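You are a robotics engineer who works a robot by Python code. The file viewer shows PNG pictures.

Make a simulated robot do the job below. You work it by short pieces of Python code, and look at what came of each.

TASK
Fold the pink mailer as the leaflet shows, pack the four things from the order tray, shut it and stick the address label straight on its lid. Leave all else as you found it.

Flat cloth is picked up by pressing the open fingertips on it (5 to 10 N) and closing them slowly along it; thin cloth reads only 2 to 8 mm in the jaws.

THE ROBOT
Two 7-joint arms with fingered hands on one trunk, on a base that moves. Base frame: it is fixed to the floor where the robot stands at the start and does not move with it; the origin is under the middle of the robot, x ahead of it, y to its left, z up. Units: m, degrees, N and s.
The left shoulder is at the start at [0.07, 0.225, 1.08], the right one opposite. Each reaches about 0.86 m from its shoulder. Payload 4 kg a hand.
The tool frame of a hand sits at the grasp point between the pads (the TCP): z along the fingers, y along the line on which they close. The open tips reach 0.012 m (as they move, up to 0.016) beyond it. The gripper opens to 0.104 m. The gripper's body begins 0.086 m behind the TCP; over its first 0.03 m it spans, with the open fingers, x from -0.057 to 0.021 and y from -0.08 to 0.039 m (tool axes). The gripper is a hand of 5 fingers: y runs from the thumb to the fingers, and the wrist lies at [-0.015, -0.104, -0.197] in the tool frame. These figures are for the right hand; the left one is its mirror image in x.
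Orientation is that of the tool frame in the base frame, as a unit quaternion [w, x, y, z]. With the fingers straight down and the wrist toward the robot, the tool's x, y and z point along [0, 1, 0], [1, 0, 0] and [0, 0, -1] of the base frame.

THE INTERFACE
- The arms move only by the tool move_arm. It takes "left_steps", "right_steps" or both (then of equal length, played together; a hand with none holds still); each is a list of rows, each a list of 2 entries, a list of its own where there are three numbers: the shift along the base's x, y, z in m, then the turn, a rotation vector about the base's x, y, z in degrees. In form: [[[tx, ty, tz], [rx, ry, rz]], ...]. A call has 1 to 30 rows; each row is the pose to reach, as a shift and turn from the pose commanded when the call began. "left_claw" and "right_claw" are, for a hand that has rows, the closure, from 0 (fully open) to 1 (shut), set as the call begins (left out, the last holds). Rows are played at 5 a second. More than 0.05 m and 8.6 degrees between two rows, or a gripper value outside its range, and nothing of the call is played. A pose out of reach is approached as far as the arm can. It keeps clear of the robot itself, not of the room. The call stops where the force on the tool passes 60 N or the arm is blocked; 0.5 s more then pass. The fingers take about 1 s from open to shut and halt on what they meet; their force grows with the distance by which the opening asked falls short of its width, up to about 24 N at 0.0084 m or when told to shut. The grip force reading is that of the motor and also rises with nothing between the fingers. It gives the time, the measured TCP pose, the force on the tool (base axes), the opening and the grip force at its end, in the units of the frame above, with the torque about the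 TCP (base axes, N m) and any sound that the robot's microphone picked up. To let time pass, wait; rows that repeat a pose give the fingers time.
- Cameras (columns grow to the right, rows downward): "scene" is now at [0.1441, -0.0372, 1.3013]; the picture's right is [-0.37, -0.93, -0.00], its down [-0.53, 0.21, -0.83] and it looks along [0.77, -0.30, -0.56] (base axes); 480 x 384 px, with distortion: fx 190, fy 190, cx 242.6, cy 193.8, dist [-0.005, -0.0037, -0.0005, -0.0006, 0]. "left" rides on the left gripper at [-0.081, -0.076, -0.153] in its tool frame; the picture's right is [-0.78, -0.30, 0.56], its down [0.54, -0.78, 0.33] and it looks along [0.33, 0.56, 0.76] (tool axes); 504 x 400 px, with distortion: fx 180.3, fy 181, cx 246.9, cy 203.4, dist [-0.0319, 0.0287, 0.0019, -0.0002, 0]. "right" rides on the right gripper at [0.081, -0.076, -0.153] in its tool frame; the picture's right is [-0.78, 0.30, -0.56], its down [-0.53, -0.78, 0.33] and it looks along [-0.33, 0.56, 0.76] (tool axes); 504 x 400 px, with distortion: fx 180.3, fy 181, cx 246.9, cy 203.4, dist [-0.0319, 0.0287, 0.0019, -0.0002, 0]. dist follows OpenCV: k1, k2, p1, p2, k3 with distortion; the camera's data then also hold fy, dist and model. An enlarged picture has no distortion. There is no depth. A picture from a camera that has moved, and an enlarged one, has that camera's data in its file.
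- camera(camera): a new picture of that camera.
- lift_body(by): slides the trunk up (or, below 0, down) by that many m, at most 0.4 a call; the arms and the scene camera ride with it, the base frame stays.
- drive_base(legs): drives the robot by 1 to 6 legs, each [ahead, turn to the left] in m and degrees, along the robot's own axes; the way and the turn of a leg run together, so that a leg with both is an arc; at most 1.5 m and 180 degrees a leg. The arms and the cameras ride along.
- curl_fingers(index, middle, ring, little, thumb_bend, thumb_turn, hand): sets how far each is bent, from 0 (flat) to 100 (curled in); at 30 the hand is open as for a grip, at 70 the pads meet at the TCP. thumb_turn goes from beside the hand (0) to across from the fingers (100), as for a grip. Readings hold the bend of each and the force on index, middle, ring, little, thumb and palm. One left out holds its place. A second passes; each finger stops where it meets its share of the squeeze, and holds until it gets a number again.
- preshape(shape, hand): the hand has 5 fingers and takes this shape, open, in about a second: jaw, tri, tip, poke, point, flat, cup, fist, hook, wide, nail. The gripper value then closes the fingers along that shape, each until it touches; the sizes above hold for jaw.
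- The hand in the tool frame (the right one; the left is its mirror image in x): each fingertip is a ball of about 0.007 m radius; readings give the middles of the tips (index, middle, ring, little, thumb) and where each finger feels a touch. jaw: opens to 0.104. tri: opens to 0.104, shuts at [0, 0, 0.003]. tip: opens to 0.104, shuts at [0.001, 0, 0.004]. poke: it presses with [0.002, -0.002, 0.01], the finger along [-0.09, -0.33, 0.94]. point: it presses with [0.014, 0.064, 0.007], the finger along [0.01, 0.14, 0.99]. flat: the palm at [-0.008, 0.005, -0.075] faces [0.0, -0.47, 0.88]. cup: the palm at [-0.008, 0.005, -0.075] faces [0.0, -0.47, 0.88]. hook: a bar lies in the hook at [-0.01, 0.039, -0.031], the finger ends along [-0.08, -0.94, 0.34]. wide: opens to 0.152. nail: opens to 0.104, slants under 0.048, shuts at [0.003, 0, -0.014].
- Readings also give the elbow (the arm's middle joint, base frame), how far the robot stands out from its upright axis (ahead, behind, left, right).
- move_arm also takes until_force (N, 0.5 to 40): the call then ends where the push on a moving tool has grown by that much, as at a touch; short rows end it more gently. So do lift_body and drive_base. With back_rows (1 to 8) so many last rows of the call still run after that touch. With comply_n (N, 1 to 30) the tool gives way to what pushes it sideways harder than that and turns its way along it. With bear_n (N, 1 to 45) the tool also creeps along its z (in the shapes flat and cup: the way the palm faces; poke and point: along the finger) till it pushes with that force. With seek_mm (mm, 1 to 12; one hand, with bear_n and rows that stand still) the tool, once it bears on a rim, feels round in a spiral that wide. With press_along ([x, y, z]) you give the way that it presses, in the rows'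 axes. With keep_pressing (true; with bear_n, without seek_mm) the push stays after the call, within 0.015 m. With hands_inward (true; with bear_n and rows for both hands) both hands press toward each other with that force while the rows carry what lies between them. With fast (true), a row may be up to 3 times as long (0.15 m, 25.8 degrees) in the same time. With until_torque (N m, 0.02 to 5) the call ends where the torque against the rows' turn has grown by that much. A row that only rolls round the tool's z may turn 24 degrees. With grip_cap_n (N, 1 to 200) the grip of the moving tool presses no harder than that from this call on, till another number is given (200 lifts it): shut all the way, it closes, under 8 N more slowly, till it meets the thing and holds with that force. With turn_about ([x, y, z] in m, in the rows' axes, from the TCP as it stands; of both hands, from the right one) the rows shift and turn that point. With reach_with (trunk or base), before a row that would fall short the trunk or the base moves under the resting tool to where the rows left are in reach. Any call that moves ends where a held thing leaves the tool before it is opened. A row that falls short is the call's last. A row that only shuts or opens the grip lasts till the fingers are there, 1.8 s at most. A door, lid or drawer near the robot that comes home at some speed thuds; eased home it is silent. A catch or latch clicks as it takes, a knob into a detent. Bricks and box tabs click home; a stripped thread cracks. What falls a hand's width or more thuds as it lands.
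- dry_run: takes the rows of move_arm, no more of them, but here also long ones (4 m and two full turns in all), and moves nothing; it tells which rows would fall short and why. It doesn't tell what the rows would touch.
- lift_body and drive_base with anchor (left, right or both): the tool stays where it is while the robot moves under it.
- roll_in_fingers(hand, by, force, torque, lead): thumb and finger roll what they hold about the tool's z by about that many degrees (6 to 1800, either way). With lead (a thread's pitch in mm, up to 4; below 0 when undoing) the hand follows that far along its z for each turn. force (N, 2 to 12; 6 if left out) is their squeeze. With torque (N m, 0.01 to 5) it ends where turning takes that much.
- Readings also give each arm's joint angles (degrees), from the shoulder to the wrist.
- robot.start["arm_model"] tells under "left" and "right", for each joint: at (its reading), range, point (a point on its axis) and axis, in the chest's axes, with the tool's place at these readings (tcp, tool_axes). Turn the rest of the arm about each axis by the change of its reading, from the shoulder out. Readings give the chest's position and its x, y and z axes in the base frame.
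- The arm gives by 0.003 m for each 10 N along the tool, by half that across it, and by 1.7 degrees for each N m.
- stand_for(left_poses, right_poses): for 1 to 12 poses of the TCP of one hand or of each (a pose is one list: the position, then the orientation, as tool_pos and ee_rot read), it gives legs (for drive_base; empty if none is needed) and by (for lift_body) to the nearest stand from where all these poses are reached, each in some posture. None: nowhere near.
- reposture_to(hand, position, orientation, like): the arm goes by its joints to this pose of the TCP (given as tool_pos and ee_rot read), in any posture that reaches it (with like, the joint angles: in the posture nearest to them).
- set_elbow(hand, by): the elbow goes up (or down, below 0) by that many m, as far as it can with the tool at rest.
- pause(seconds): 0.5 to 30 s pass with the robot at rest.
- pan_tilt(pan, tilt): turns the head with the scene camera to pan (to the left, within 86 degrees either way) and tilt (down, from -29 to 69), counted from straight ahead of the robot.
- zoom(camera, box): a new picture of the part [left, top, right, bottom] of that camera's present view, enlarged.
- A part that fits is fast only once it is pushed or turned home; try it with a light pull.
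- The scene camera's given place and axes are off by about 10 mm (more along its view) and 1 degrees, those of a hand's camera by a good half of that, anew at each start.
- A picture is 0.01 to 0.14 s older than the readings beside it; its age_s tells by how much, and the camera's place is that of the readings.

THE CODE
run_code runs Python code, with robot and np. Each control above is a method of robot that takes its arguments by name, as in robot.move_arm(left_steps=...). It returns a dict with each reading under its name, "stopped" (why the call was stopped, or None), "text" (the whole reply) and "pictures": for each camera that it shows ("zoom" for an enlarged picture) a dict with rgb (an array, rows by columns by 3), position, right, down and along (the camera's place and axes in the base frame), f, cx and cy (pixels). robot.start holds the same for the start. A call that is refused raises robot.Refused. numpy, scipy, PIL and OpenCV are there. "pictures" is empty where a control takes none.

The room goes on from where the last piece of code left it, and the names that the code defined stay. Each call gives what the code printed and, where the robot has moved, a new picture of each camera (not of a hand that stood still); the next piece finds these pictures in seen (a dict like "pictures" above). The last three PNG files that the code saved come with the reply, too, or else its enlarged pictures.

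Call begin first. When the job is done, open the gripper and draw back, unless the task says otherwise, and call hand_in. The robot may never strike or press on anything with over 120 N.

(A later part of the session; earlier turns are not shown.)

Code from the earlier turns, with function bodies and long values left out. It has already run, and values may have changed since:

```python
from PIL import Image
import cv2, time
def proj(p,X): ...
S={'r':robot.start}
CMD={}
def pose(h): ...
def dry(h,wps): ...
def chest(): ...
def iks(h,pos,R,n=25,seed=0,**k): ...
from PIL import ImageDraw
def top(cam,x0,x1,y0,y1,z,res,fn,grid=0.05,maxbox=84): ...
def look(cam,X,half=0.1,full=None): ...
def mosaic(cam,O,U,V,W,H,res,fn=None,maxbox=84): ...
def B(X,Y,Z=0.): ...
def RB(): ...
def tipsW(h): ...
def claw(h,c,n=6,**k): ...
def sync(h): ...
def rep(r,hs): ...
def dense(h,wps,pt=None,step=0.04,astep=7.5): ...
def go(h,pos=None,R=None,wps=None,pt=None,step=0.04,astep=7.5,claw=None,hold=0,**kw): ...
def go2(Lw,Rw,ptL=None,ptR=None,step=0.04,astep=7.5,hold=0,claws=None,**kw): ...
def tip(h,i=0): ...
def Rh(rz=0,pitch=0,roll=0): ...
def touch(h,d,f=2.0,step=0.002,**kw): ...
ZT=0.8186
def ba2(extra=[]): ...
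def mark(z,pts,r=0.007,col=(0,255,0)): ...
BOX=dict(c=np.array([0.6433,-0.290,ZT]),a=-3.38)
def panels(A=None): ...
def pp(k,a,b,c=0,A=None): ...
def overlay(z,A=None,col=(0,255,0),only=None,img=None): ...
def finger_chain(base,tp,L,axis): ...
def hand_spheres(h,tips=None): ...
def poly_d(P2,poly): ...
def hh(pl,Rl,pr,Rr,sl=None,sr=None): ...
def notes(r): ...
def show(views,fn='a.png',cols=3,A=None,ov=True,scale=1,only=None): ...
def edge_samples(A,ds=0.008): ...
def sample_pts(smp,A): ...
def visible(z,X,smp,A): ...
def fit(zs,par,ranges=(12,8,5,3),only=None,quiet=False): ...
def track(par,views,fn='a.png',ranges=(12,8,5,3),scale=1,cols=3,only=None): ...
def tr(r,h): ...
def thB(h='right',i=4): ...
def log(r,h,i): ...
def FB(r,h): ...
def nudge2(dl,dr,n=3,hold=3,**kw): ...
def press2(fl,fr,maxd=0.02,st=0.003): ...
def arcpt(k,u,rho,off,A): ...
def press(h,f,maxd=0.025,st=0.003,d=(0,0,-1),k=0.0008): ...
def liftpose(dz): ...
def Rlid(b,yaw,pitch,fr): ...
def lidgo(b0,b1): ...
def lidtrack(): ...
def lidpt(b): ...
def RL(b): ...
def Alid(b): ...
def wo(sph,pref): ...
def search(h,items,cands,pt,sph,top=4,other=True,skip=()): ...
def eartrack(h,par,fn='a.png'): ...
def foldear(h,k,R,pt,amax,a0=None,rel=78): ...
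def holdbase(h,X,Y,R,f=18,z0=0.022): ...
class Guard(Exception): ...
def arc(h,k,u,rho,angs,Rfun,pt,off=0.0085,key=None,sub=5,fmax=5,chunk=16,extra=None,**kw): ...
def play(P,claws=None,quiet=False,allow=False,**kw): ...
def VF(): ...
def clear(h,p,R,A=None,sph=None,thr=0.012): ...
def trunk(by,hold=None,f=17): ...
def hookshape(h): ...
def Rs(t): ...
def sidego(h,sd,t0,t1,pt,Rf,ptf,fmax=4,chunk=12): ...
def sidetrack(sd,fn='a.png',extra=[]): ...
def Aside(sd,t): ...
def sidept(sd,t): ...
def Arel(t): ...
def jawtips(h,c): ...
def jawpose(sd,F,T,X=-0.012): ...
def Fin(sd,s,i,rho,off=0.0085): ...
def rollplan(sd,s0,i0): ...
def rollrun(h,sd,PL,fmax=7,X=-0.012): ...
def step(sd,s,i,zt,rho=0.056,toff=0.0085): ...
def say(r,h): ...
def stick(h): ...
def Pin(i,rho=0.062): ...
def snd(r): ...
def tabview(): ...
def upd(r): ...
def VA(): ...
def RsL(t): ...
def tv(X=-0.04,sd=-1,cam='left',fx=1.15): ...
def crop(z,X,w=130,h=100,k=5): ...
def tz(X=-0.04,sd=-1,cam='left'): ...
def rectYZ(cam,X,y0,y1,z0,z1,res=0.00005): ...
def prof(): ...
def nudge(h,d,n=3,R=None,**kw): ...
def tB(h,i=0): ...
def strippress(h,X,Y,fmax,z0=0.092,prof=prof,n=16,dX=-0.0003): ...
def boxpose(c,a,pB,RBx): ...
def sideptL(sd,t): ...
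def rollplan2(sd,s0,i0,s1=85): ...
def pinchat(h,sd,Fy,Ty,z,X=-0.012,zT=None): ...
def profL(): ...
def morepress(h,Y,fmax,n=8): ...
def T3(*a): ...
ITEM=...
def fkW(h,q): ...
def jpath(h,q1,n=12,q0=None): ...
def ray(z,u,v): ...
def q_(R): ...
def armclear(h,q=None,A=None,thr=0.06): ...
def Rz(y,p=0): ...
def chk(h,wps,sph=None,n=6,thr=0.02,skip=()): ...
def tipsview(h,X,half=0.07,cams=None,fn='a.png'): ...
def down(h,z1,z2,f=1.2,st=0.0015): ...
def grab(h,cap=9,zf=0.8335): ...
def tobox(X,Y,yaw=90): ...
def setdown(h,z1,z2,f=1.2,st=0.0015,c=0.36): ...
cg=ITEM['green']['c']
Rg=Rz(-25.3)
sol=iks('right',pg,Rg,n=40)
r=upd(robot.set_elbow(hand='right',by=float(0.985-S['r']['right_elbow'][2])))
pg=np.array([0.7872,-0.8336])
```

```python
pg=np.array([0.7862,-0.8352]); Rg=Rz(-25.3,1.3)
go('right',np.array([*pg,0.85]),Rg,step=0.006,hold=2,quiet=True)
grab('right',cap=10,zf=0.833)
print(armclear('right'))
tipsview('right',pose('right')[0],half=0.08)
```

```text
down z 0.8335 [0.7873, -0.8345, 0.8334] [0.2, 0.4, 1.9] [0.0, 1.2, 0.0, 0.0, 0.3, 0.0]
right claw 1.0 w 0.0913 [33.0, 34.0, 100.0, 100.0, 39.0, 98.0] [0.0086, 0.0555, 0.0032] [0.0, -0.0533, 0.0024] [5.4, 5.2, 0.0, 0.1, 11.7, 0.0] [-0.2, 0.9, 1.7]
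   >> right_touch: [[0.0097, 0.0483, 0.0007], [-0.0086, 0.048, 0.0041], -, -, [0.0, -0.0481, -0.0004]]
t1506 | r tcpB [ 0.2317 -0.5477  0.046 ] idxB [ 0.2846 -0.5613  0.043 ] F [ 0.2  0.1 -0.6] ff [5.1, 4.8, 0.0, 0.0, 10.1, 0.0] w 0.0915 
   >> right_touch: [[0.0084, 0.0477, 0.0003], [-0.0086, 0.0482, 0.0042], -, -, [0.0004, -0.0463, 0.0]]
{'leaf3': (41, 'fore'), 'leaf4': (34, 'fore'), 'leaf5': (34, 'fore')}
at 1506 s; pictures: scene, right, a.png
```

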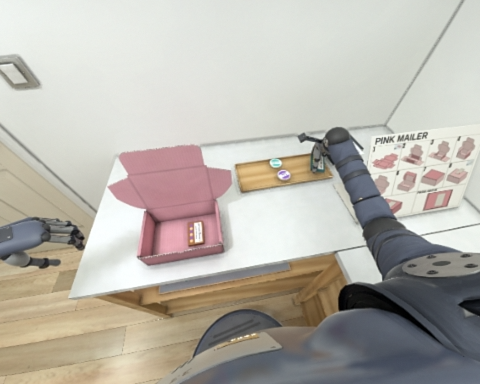

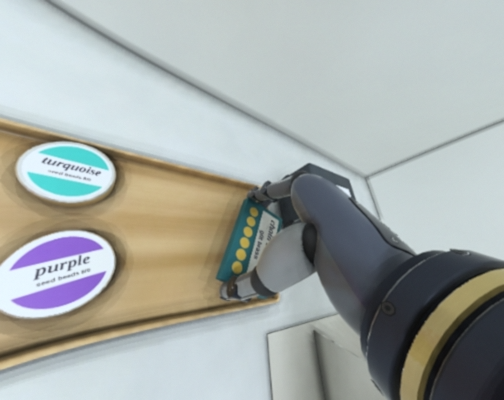

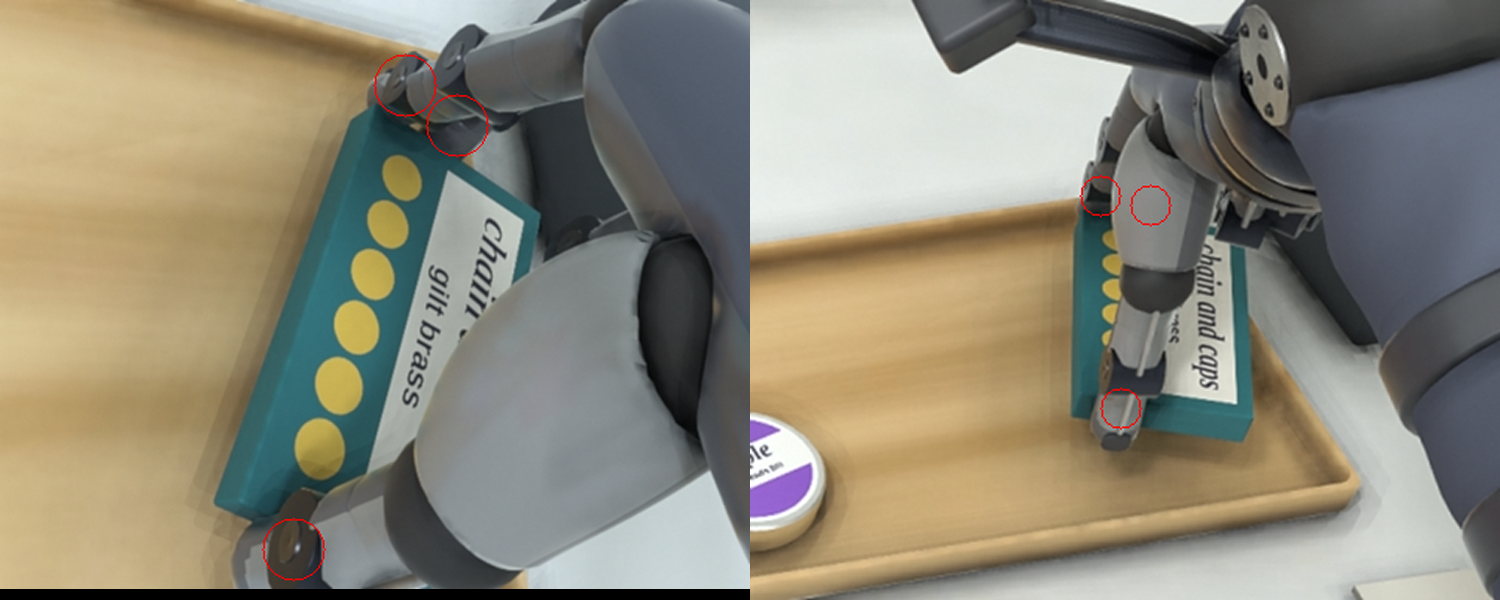

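```python
WP=[(np.array([0.783,-0.79,0.89]),Rg),(np.array([0.76,-0.72,0.895]),Rz(-15,1.3)),(np.array([0.635,-0.62,0.885]),Rz(0,1.3)),(np.array([0.635,-0.62,0.85]),Rz(0,1.3))]
chk('right',WP); dry('right',WP)
go('right',wps=WP,step=0.025,hold=3); print(S['r']['right_joint angles'],S['r']['right_elbow'],armclear('right'))
setdown('right',ZT+0.017,ZT+0.008,c=0.0)
go('right',CMD['right'][0]+[0,0,0.05],step=0.01,hold=2)
im=top('right',0.56,0.72,-0.72,-0.54,ZT+0.0125,0.0003,'b.png')
```

```text
[ 0.783 -0.79   0.89 ] [ 26.  35.  -2.  86.  15. -78.  31.] {'tray': (11, 'th2'), 'arm_leaf3': (45, 'fore'), 'arm_leaf4': (39, 'fore'), 'arm_leaf5': (40, 'fore')}
[ 0.76  -0.72   0.895] [ 22.  34.  -5.  96.  18. -81.  28.] {}
[ 0.635 -0.62   0.885] [  4.  33.  -7. 124.  18. -85.  30.] {}
[ 0.635 -0.62   0.85 ] [  1.  32.  -8. 121.  15. -79.  30.] {'tray': (9, 'idx2'), 'table': (20, 'th2')}
every row is in reach
right fingertips at the last pose, as now bent (base frame): [[0.689, -0.61, 0.847], [0.688, -0.627, 0.847], [0.628, -0.644, 0.914], [0.628, -0.656, 0.919], [0.582, -0.619, 0.845]]
t1509 | r tcpB [ 0.0735 -0.3347  0.0306] idxB [ 0.1273 -0.3258  0.0276] F [ 0.2  0.2 -0.9] ff [5.2, 4.5, 0.0, 0.0, 10.0, 0.0] w 0.0920 
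   >> right_touch: [[0.0093, 0.048, -0.0004], [-0.0088, 0.0476, 0.0044], -, -, [-0.0002, -0.0473, -0.0016]]
[0.8, 32.1, -8.7, 120.7, 15.0, -78.7, 30.6] [0.2724, -0.7797, 0.9413] {}
set z 0.8296 [0.6367, -0.6194, 0.8308] [0.2, -0.9, 3.6]
right claw 0.0 w 0.0941 [33.0, 31.0, 100.0, 100.0, 36.0, 97.0] [0.0082, 0.0557, 0.0039] [0.0004, -0.0584, 0.0008] [0.0, 2.3, 0.0, 0.0, 0.1, 0.1] [-1.0, 0.2, 1.2]
   >> right_touch: [-, [-0.0116, 0.0598, 0.0134], -, -, -]
t1519 | r tcpB [ 0.0753 -0.3362  0.0611] idxB [ 0.1323 -0.3256  0.0593] F [-0.1  0.3 -0.1] ff [0.0, 0.1, 0.0, 0.1, 0.0, 0.0] w 0.0971
at 1524 s; pictures: scene, right, b.png
```

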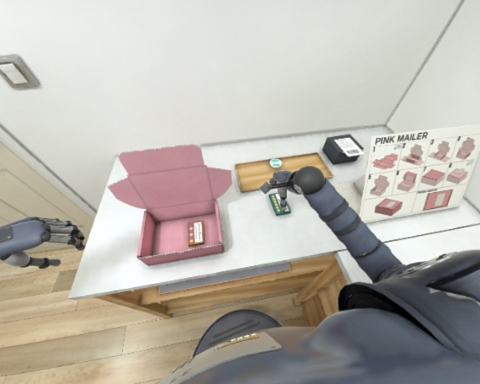

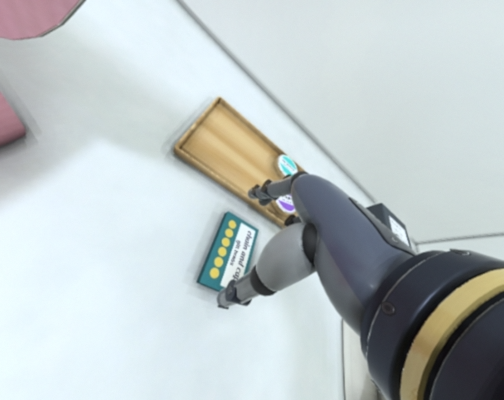

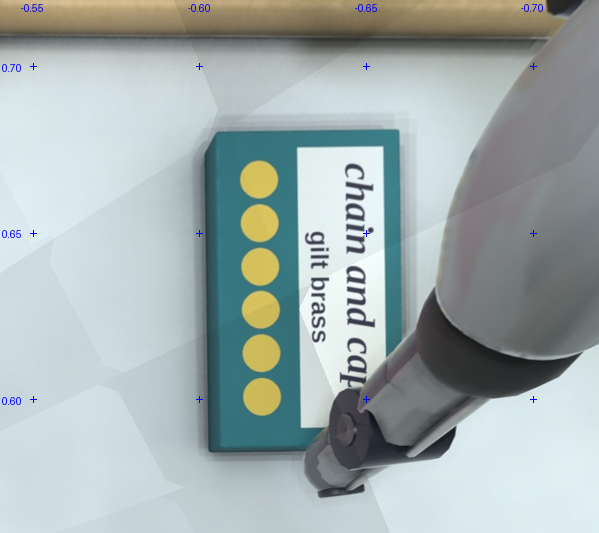

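```python
r=upd(robot.set_elbow(hand='right',by=0.06)); notes(r); print(r['right_elbow'])
pg=np.array([0.6335,-0.633]); Rg=Rz(90.5,0.5)
WP=[(np.array([*pg,0.885]),Rz(45)),(np.array([*pg,0.88]),Rg),(np.array([*pg,0.85]),Rg)]
chk('right',WP+[(np.array([*pg,0.831]),Rg)]); dry('right',WP)
go('right',wps=WP,claw=0.25,step=0.02,hold=3); print(S['r']['right_joint angles'],S['r']['right_elbow'],armclear('right'))
tipsview('right',np.array([*pg,0.831]),half=0.08)
```

```text
[0.3055, -0.8429, 0.9989]
[ 0.634 -0.633  0.885] [ 15.  66. -27. 113.  69. -53.  -7.] {}
[ 0.634 -0.633  0.88 ] [ 30.  58. -34.  93.  97. -76. -66.] {}
[ 0.634 -0.633  0.85 ] [ 28.  56. -35.  91.  95. -73. -69.] {}
[ 0.634 -0.633  0.831] [ 27.  55. -35.  89.  95. -72. -71.] {'table': (1, 'mid2')}
every row is in reach
right fingertips at the last pose, as now bent (base frame): [[0.624, -0.577, 0.848], [0.642, -0.574, 0.847], [0.659, -0.641, 0.906], [0.67, -0.642, 0.911], [0.635, -0.693, 0.849]]
t1533 | r tcpB [ 0.0733 -0.3479  0.0322] idxB [ 0.0624 -0.3024  0.0284] F [-0.2 -0.3  0.2] ff [0.0, 0.0, 0.1, 0.0, 0.0, 0.1] w 0.0809 
[25.6, 54.0, -29.3, 91.1, 92.6, -76.1, -68.9] [0.3627, -0.8576, 1.0491] {'leaf4': (60, 'fore')}
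at 1533 s; pictures: scene, right, a.png
```

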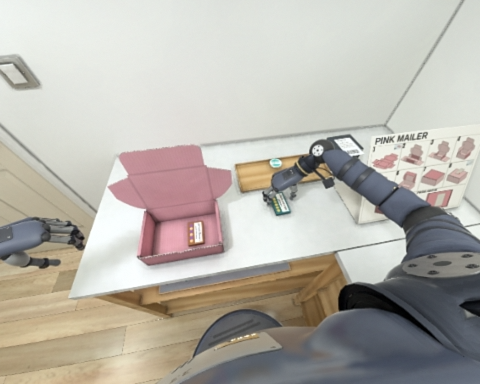

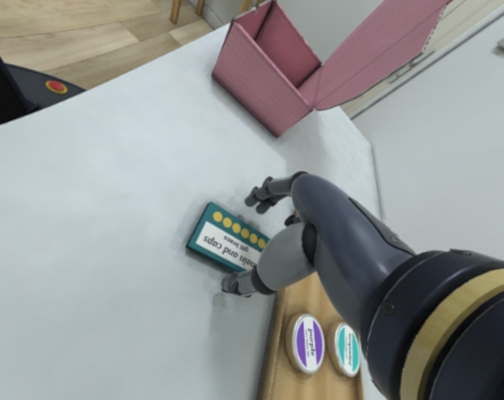

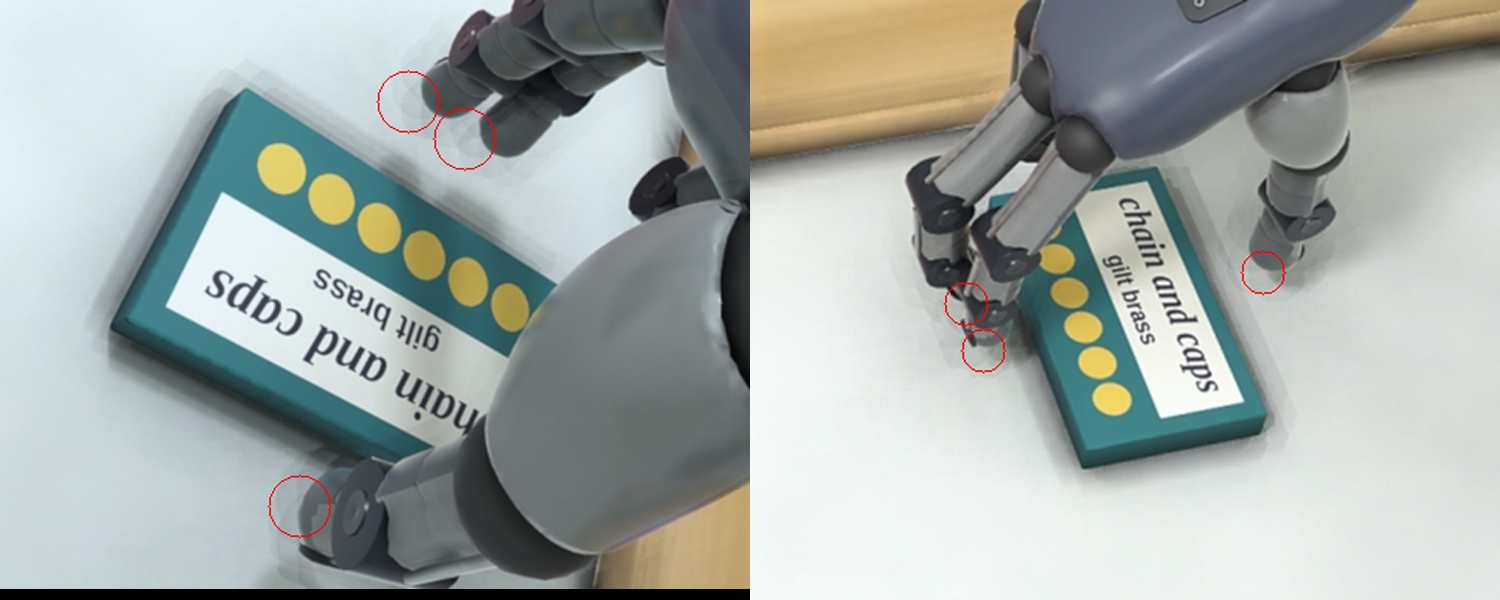

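```python
def grab(h,cap=9,zf=0.8335,z1=0.841):
    r=down(h,z1,zf)
    if r[h+'_contact_force'][2]>1.2: go(h,CMD[h][0]+[0,0,0.0012],hold=2,quiet=True)
    claw(h,1.0,n=9,grip_cap_n=cap)
    r=go(h,CMD[h][0]+[0,0,0.03],step=0.005,hold=4); return r
grab('right',zf=0.829,z1=0.837)
print(S['r']['right_fingertips'])
WP=[(np.array([0.60,-0.60,0.94]),Rg),(np.array([0.57,-0.52,0.955]),Rz(88)),(B(0.0,0.044,0.13),Rh(90,0.5))]
chk('right',WP+[(B(0.003,0.044,0.016),Rh(90,0.5))])
go('right',wps=WP,step=0.03,hold=3)
zs=track(['x','y','a'],[('scene',B(0.0,0,0.1),0.3),('left',B(0,-0.03,0.05),0.2),('right',B(-0.02,0,0.03),0.15)],fn=None); print(BOX)
def boxtop(cam,Z,fn,res=0.0003,X=0.085,Y=0.125):
    im=mosaic(cam,B(X,Y,Z),RB().apply([0,-1,0]),RB().apply([-1,0,0]),2*Y,2*X,res); I=Image.fromarray(im); d=ImageDraw.Draw(I)
    for x in np.arange(-0.08,0.081,0.02):
        for y in np.arange(-0.12,0.121,0.02):
            u,v=(Y-y)/res,(X-x)/res; d.line([u-3,v,u+3,v],fill=(0,0,255)); d.line([u,v-3,u,v+3],fill=(0,0,255))
        d.text((2,(X-x)/res-5),'%.0f'%(x*1000),fill=(0,0,255))
    for y in np.arange(-0.12,0.121,0.02): d.text(((Y-y)/res-8,2),'%.0f'%(y*1000),fill=(0,0,255))
    I.save(fn); return im
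boxtop('right',0.0146,'a.png'); boxtop('scene',0.0146,'b.png');
```

```text
down z 0.8295 [0.6347, -0.6312, 0.8308] [0.2, -0.6, 4.8] [0.1, 2.5, 0.1, 0.1, 2.4, 0.0]
right claw 1.0 w 0.0495 [54.0, 54.0, 99.0, 100.0, 49.0, 100.0] [0.009, 0.028, 0.0037] [-0.0002, -0.0384, 0.003] [4.3, 3.7, 0.1, 0.0, 11.0, 0.1] [-0.5, -1.7, 3.5]
   >> right_touch: [[0.0092, 0.0232, 0.0038], [-0.0087, 0.0227, 0.0026], -, -, [0.001, -0.036, 0.0053]]
t1545 | r tcpB [ 0.0716 -0.349   0.0415] idxB [ 0.0617 -0.3212  0.038 ] F [ 0.3 -0.2 -0.5] ff [4.7, 4.0, 0.0, 0.0, 8.7, 0.2] w 0.0500 
   >> right_touch: [[0.0088, 0.0232, 0.0043], [-0.0091, 0.0232, 0.0029], -, -, [-0.0007, -0.0328, 0.0026]]
[[0.009, 0.028, 0.0037], [-0.0087, 0.0271, 0.0027], [-0.0248, -0.0056, -0.0649], [-0.0372, -0.0056, -0.0703], [-0.0002, -0.0384, 0.003]]
[ 0.6  -0.6   0.94] [ 28.  59. -26. 107.  95. -80. -53.] {}
[ 0.57  -0.52   0.955] [ 33.  52. -32. 118.  86. -79. -34.] {}
[ 0.571 -0.238  0.949] [ 70.  17. -79.  97.  74. -59.  -5.] {'arm_tk': (44, 'fore')}
[ 0.574 -0.238  0.835] [ 60.  16. -85.  87.  69. -49. -12.] {'arm_tk': (36, 'fore'), 'iL': (6, 'mid0-'), 'arm_lid': (33, 'fore'), 'ebL': (11, 'mid0+'), 'sL': (12, 'mid0+'), 'arm_dR': (40, 'fore'), 'efL': (19, 'mid0+'), 'table': (5, 'th2'), 'base': (3, 'th2+')}
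t1550 | r tcpB [0.0005 0.0435 0.1299] idxB [-0.0085  0.0716  0.1265] F [ 0.1 -0.  -0.3] ff [4.8, 3.9, 0.0, 0.0, 8.8, 0.0] w 0.0493 
   >> right_touch: [[0.0091, 0.0231, 0.0042], [-0.0087, 0.0227, 0.0026], -, -, [0.0002, -0.0332, 0.0032]]
fit n=575 med=1.01px {'x': 569.5, 'y': -282.3, 'a': -1.6}
{'c': array([ 0.5695, -0.2823,  0.8186]), 'a': -1.6429717421189212}
at 1550 s; pictures: scene, right, a.png, b.png
```

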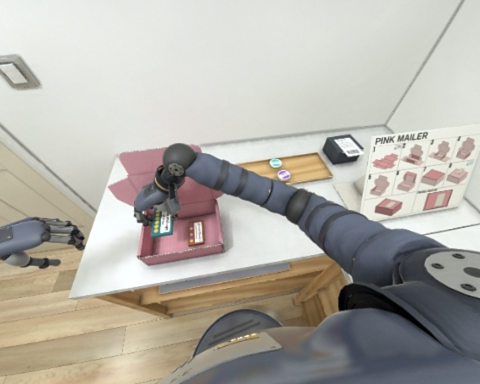

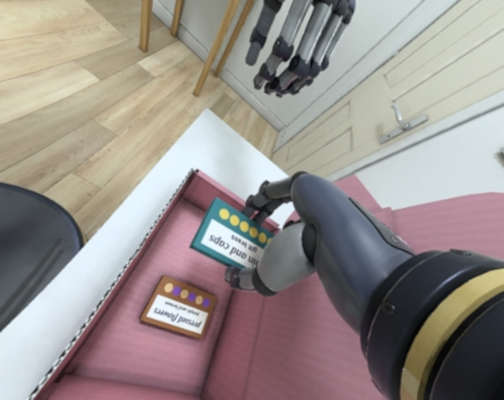

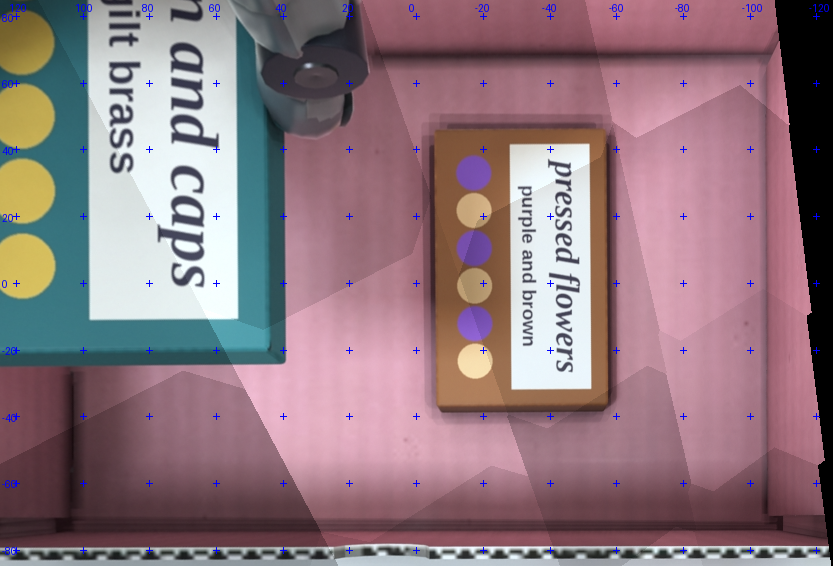

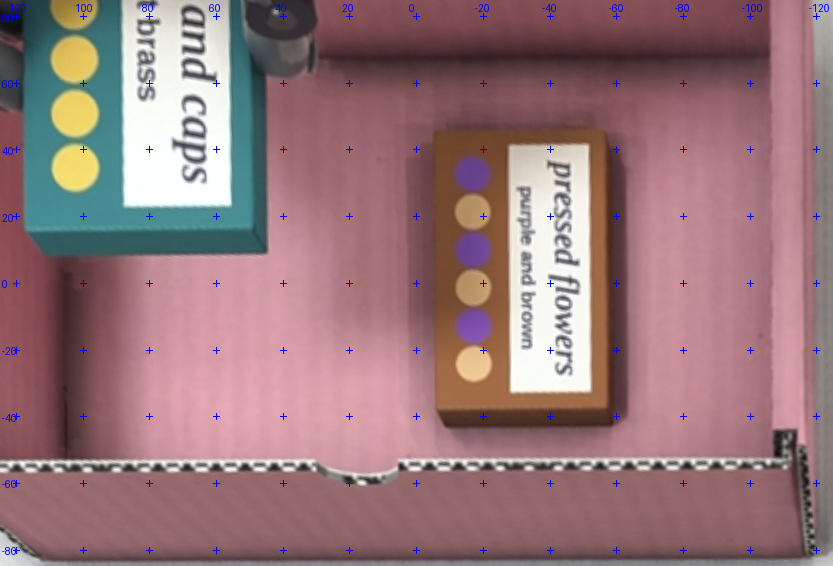

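```python
go('right',B(0.006,0.0445,0.10),Rh(90,1.5),step=0.01,quiet=True)
setdown('right',ZT+0.02,ZT+0.012,c=0.39)
print(tB('right',0),tB('right',4),armclear('right'))
nudge('right',[0,-0.0015,0.02],n=4,quiet=True)
go('right',B(0.0,0.02,0.13),Rh(90,0),step=0.02,hold=2)
boxtop('right',0.0146,'a.png');
```

```text
set z 0.8347 [0.5783, -0.238, 0.8344] [0.1, -1.5, 3.7]
right claw 0.39 w 0.0687 [46.0, 46.0, 95.0, 96.0, 42.0, 99.0] [0.0095, 0.0386, 0.0042] [-0.0002, -0.0442, 0.0024] [0.0, 0.0, 0.1, 0.0, 1.5, 0.1] [-0.7, -1.5, 1.7]
   >> right_touch: [-, -, -, -, [0.0042, -0.0498, 0.0114]]
[-0.0027  0.083   0.0125] [0.0071 0.0002 0.0123] {'lid': (29, 'fore'), 'dR': (40, 'fore'), 'tk': (33, 'fore')}
t1564 | r tcpB [-0.      0.0191  0.1293] idxB [-0.0094  0.0577  0.1252] F [-0.4 -0.2  0.4] ff [0.0, 0.0, 0.0, 0.1, 0.1, 0.0] w 0.0649
at 1564 s; pictures: scene, right, a.png
```

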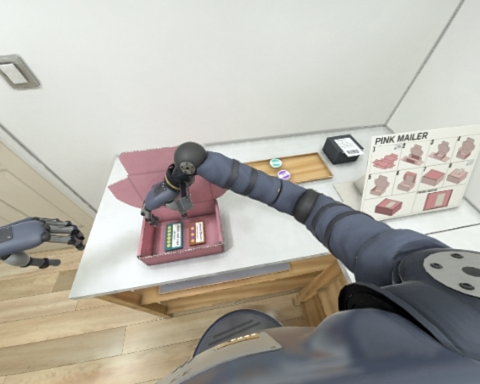

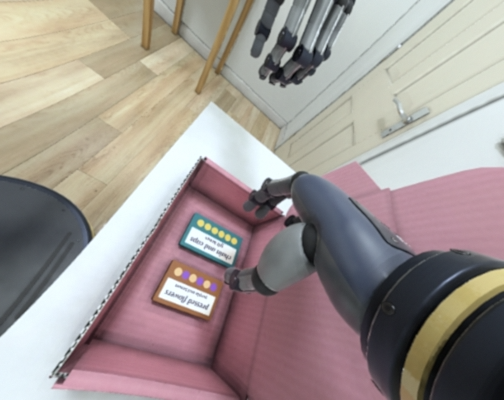

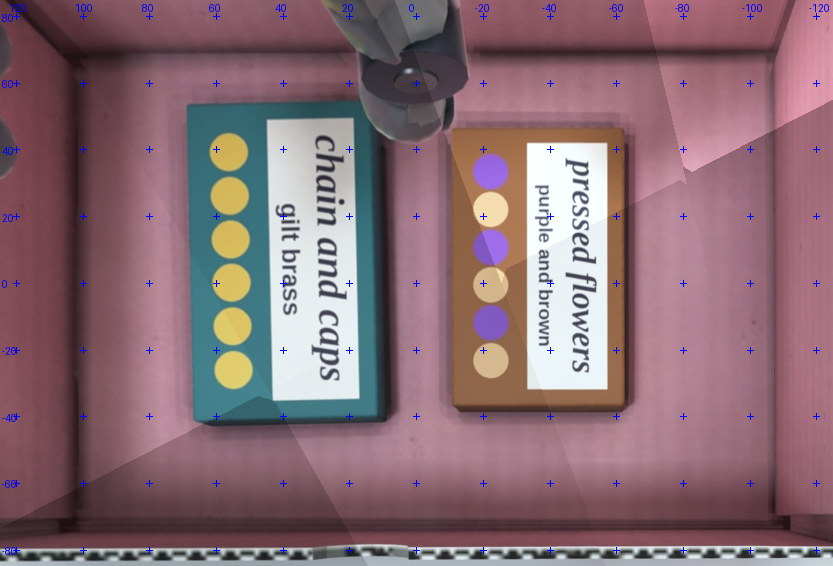

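```python
cp=ITEM['pu']['c']; ct=ITEM['tq']['c']; Rg=Rz(-50,0.5)
WP=[(B(-0.01,-0.1,0.14),Rh(88,0)),(np.array([0.58,-0.55,0.96]),Rz(70)),(np.array([0.73,-0.65,0.95]),Rz(5)),(np.array([*cp,0.92]),Rg),(np.array([*cp,0.858]),Rg)]
chk('right',WP+[(np.array([*cp,0.835]),Rg)]); dry('right',WP)
c_,C_=chest()
for dz in(0,-0.1):
  for yaw in(-85,-78,85,100):
    s=iks('right',np.array([*ct,0.836]),Rz(yaw),n=10,cp=c_+[0,0,dz]); print(dz,yaw,(round(s[0][0]),s[0][1].round(),s[0][2].round(2)) if s else None)
go('right',wps=WP,claw=0.25,step=0.03,hold=3); print(S['r']['right_joint angles'],S['r']['right_elbow'],armclear('right'))
tipsview('right',np.array([*cp,0.8355]),half=0.08)
```

```text
[ 0.557 -0.382  0.959] [ 43.  32. -45. 117.  68. -82. -15.] {'arm_tk': (49, 'fore')}
[ 0.58 -0.55  0.96] [ 24.  56. -22. 122.  78. -76. -20.] {}
[ 0.73 -0.65  0.95] [ 29.  48. -20. 106.  39. -81.  29.] {}
[ 0.766 -0.696  0.92 ] [  37.   34.  -25.   91.    8. -102.   70.] {}
[ 0.766 -0.696  0.858] [ 33.  33. -27.  87.   5. -94.  73.] {'tray': (0, 'th2')}
[ 0.766 -0.696  0.835] [ 31.  32. -28.  84.   5. -91.  74.] {'tray': (-18, 'th2'), 'table': (5, 'th2')}
every row is in reach
right fingertips at the last pose, as now bent (base frame): [[0.798, -0.719, 0.854], [0.785, -0.731, 0.854], [0.743, -0.706, 0.914], [0.733, -0.712, 0.92], [0.741, -0.665, 0.855]]
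0 -85 (30, array([  78.,   19., -110.,   32., -111.,   80.,  -65.]), array([ 0.54, -0.66,  1.15]))
0 -78 (29, array([ 67.,  24., -76.,  40.,  37., -86., 107.]), array([ 0.52, -0.69,  1.11]))
0 85 None
0 100 None
-0.1 -85 (24, array([  88.,   27., -107.,   47., -113.,   91.,  -64.]), array([ 0.54, -0.7 ,  1.11]))
-0.1 -78 (29, array([  91.,   29., -114.,   53., -109.,   86.,  -66.]), array([ 0.54, -0.71,  1.12]))
-0.1 85 None
-0.1 100 None
t1571 | r tcpB [ 0.2078 -0.409   0.0401] idxB [ 0.2454 -0.4377  0.037 ] F [-0.   0.1 -0.2] ff [0.0, 0.0, 0.1, 0.1, 0.1, 0.1] w 0.0785 
[33.9, 35.1, -30.1, 86.8, 8.1, -93.7, 75.3] [0.4123, -0.7705, 1.0056] {}
at 1571 s; pictures: scene, right, a.png
```

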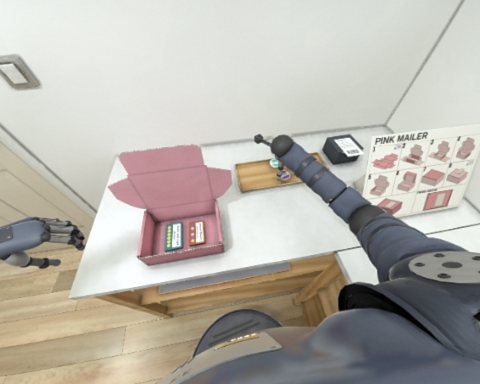

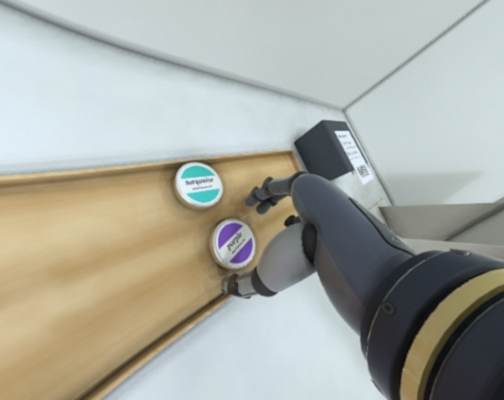

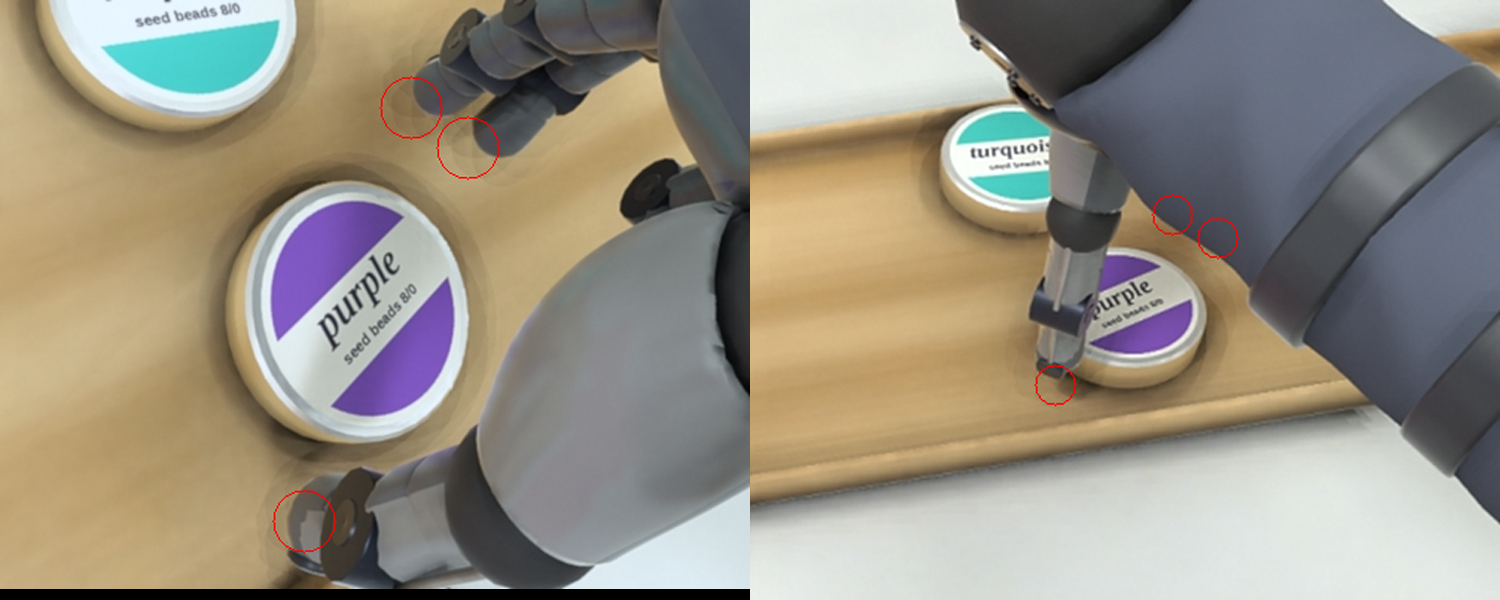

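```python
def tinfit(cam,c,ztop,color):
    z=look(cam,np.array([*c,ztop]),0.05); res=0.0002; n=400
    X,Y=np.meshgrid(c[0]+(n/2-np.arange(n))*res,c[1]+(n/2-np.arange(n))*res,indexing='ij')
    uv=proj(z,np.stack([X.ravel(),Y.ravel(),np.full(X.size,ztop)],1)).reshape(n,n,2).astype(np.float32)
    im=cv2.remap(z['rgb'],uv[...,0],uv[...,1],cv2.INTER_LINEAR).astype(int)
    m=((im[...,2]-im[...,1]>45)&(im[...,0]>im[...,1])) if color=='pu' else ((im[...,1]-im[...,0]>50)&(im[...,2]-im[...,0]>45))
    m=cv2.morphologyEx(m.astype(np.uint8),cv2.MORPH_OPEN,np.ones((3,3),np.uint8))
    pts=np.argwhere(m).astype(np.float32); (i,j),rr=cv2.minEnclosingCircle(pts)
    return np.array([c[0]+(n/2-i)*res,c[1]+(n/2-j)*res]),rr*res
print(tinfit('right',cp,0.8355,'pu'),tinfit('right',ct,0.8355,'tq'),pose('right')[0],tipsW('right')[[0,1,4]].round(4))
print(tinfit('scene',ct,0.8355,'tq'))
```

```text
(array([ 0.7653, -0.6936]), 0.022830267333984376) (array([ 0.8418, -0.6819]), 0.022963706970214846) [ 0.7655 -0.6971  0.8587] [[ 0.8022 -0.7268  0.8556]
 [ 0.788  -0.7383  0.8553]
 [ 0.7345 -0.6618  0.8563]]
(array([ 0.8428, -0.6835]), 0.02323049011230469)
at 1571 s; pictures: 2361_zoom.png, 2363_zoom.png, 2365_zoom.png
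```

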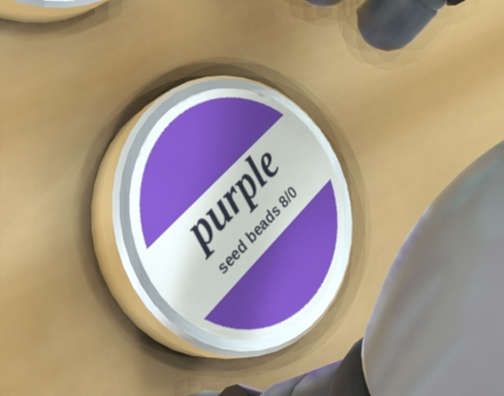

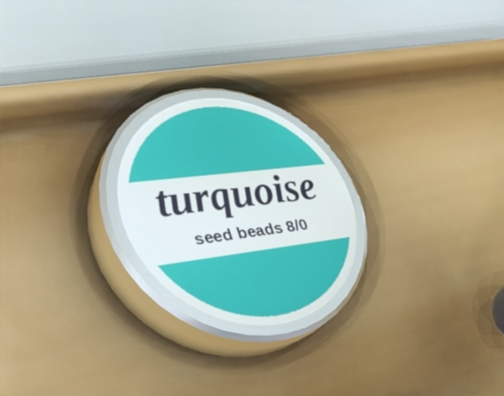

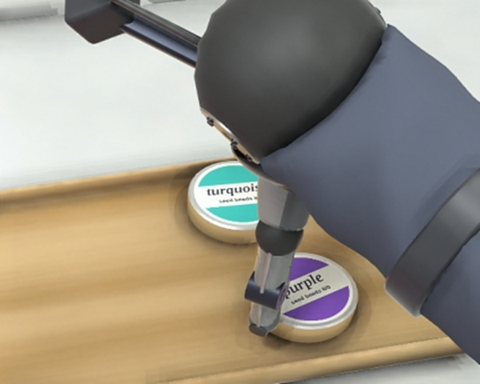

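```python
go('right',CMD['right'][0]+[0.0022,0.0018,-0.006],step=0.004,hold=2,quiet=True)
grab('right',cap=9,zf=0.8335)
print(S['r']['right_fingertips'])
tipsview('right',pose('right')[0],half=0.07)
```

```text
down z 0.835 [0.7676, -0.6956, 0.8348] [-0.6, 0.2, 1.3] [0.0, 1.7, 0.0, 0.0, 0.0, 0.0]
right claw 1.0 w 0.0477 [54.0, 52.0, 100.0, 100.0, 51.0, 100.0] [0.009, 0.0284, 0.0038] [0.0001, -0.0338, 0.0031] [4.5, 4.5, 0.0, 0.1, 9.3, 0.1] [0.6, -0.5, 0.3]
   >> right_touch: [[0.0064, 0.0247, 0.0045], [-0.0066, 0.0267, 0.0025], -, -, [-0.001, -0.0298, 0.0039]]
t1582 | r tcpB [ 0.2103 -0.4067  0.0478] idxB [ 0.2359 -0.4219  0.0442] F [-0.2  0.2 -0.6] ff [4.4, 4.3, 0.0, 0.0, 8.4, 0.0] w 0.0477 
   >> right_touch: [[0.0074, 0.0244, 0.0042], [-0.0074, 0.0254, 0.0031], -, -, [-0.001, -0.0286, 0.0037]]
[[0.009, 0.0284, 0.0038], [-0.0078, 0.031, 0.0029], [-0.0251, -0.0052, -0.0654], [-0.0377, -0.0051, -0.0712], [0.0008, -0.0359, 0.0033]]
at 1582 s; pictures: scene, right, a.png
```

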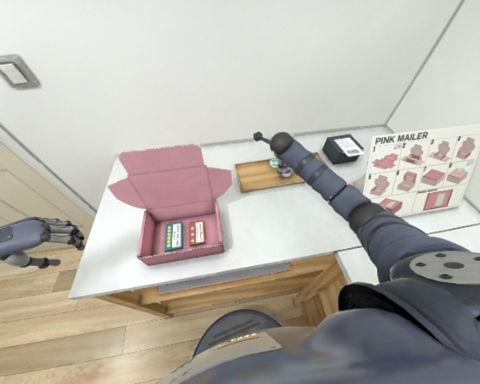

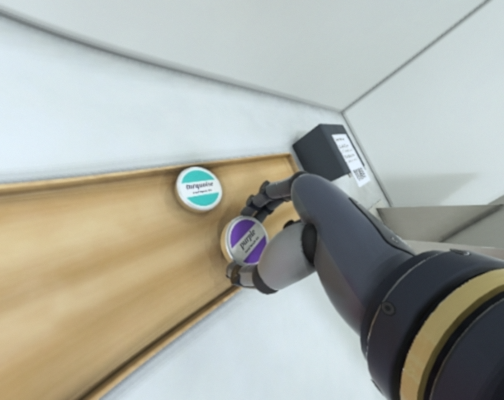

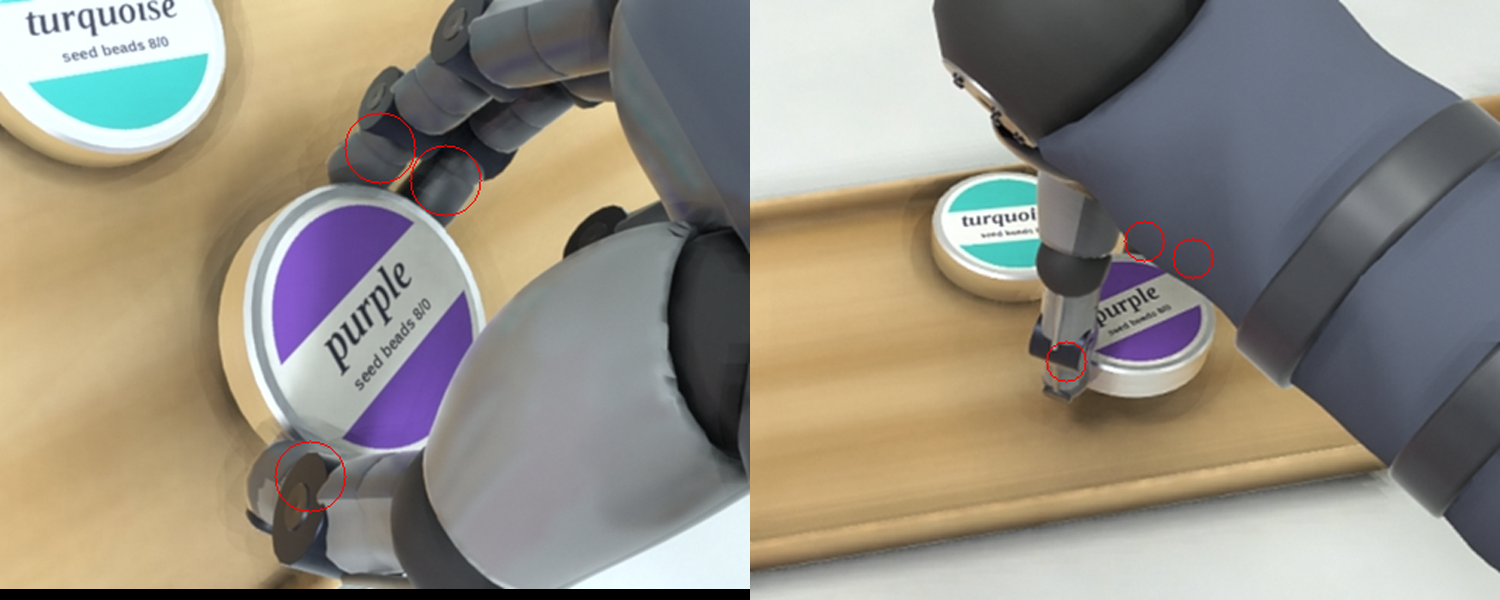

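```python
tobox(0.007,0.039)
go('right',B(0.007,0.039,0.10),Rh(90,0.5),step=0.01,quiet=True)
setdown('right',ZT+0.033,ZT+0.022,c=0.36,f=0.9)
nudge('right',[0,0,0.02],n=4,quiet=True)
go('right',B(0.0,0.01,0.13),Rh(90,0),step=0.02,hold=2)
boxtop('right',0.0146,'a.png');
```

```text
t1590 | r tcpB [0.001  0.0399 0.1298] idxB [-0.0079  0.0684  0.126 ] F [ 0.2  0.2 -0.8] ff [4.9, 4.1, 0.0, 0.0, 8.5, 0.0] w 0.0476 
   >> right_touch: [[0.0073, 0.0243, 0.0039], [-0.0069, 0.0259, 0.0044], -, -, [-0.0007, -0.029, 0.0021]]
[50.5, 9.9, -54.9, 97.4, 59.2, -79.4, -13.5] {'tk': (44, 'fore')}
set z 0.8458 [0.5778, -0.2436, 0.8468] [0.7, 0.7, 1.6]
right claw 0.36 w 0.0684 [44.0, 44.0, 95.0, 96.0, 43.0, 99.0] [0.0089, 0.0402, 0.0044] [-0.0005, -0.0412, 0.003] [0.0, 0.0, 0.0, 0.0, 0.1, 0.0] [-0.2, -0.8, -0.7]
t1603 | r tcpB [-0.0004  0.0114  0.1298] idxB [-0.0091  0.0516  0.1255] F [-0.1  0.2  0.2] ff [0.0, 0.0, 0.0, 0.0, 0.0, 0.0] w 0.0683
at 1603 s; pictures: scene, right, a.png
```

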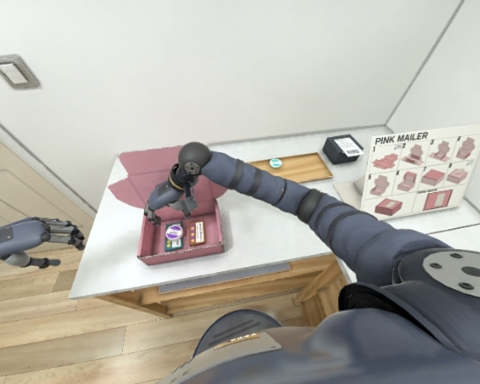

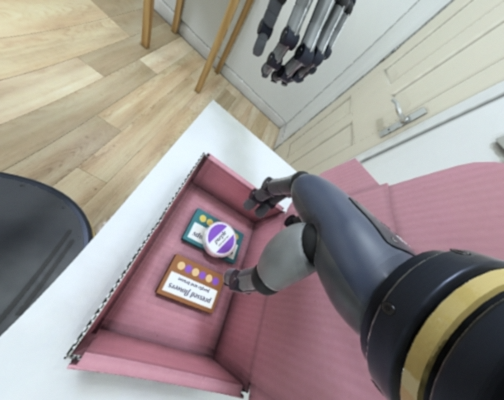

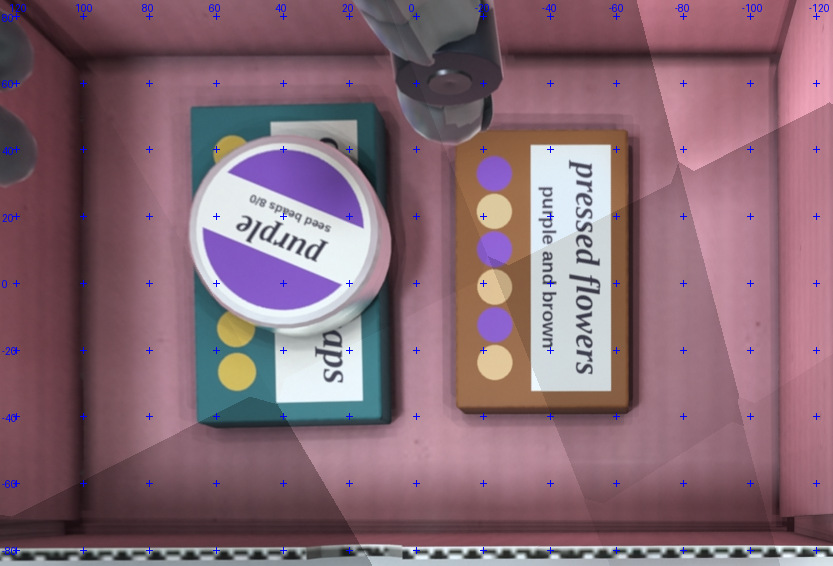

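```python
ct=np.array([0.8425,-0.683]); Rg=Rz(-82,0.5)
WP=[(B(-0.01,-0.1,0.14),Rh(88,0)),(np.array([0.58,-0.55,0.96]),Rz(70)),(np.array([0.73,-0.65,0.95]),Rz(5)),(np.array([0.80,-0.68,0.92]),Rz(-45)),(np.array([*ct,0.885]),Rg),(np.array([*ct,0.858]),Rg)]
chk('right',WP+[(np.array([*ct,0.835]),Rg)]); dry('right',WP+[(np.array([*ct,0.834]),Rg)])
```

```text
[ 0.557 -0.382  0.959] [ 43.  32. -46. 117.  69. -82. -15.] {}
[ 0.58 -0.55  0.96] [ 24.  56. -22. 123.  78. -76. -20.] {}
[ 0.73 -0.65  0.95] [ 30.  48. -20. 107.  39. -81.  29.] {}
[ 0.8  -0.68  0.92] [ 42.  31. -27.  84.   8. -97.  65.] {}
[ 0.842 -0.683  0.885] [ 57.  15. -27.  45.  -7. -99.  92.] {}
[ 0.842 -0.683  0.858] [ 56.  14. -27.  41.  -7. -95.  93.] {'tray': (1, 'th2')}
[ 0.842 -0.683  0.835] [ 56.  13. -28.  37.  -7. -92.  95.] {'tray': (-18, 'th2'), 'table': (5, 'th2')}
every row is in reach
right fingertips at the last pose, as now bent (base frame): [[0.858, -0.722, 0.83], [0.841, -0.726, 0.83], [0.817, -0.68, 0.889], [0.805, -0.681, 0.896], [0.837, -0.643, 0.83]]
at 1603 s; pictures: scene
```

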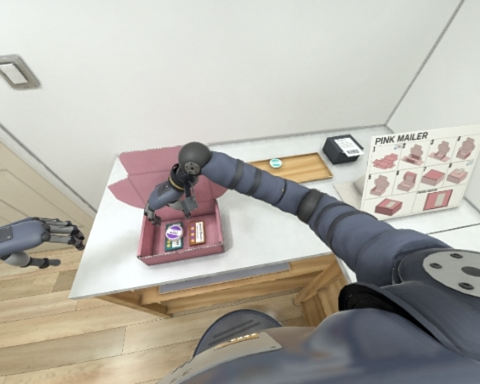

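```python
go('right',wps=WP,claw=0.27,step=0.03,hold=3); print(S['r']['right_joint angles'],S['r']['right_elbow'],armclear('right'))
print(tinfit('right',ct,0.8355,'tq'),pose('right')[0],tipsW('right')[[0,1,4]].round(4))
tipsview('right',np.array([*ct,0.8355]),half=0.07)
```

```text
t1610 | r tcpB [ 0.2844 -0.3928  0.0389] idxB [ 0.3012 -0.4354  0.0359] F [ 0.2  0.2 -0.2] ff [0.0, 0.1, 0.1, 0.1, 0.1, 0.0] w 0.0775 
[56.8, 15.3, -30.6, 41.1, -3.9, -95.4, 94.6] [0.5103, -0.651, 1.0653] {}
(array([ 0.8415, -0.6813]), 0.022850433349609376) [ 0.8425 -0.6831  0.8575] [[ 0.8581 -0.7261  0.8545]
 [ 0.8407 -0.7291  0.8537]
 [ 0.8363 -0.6374  0.8533]]
at 1610 s; pictures: scene, right, a.png
```

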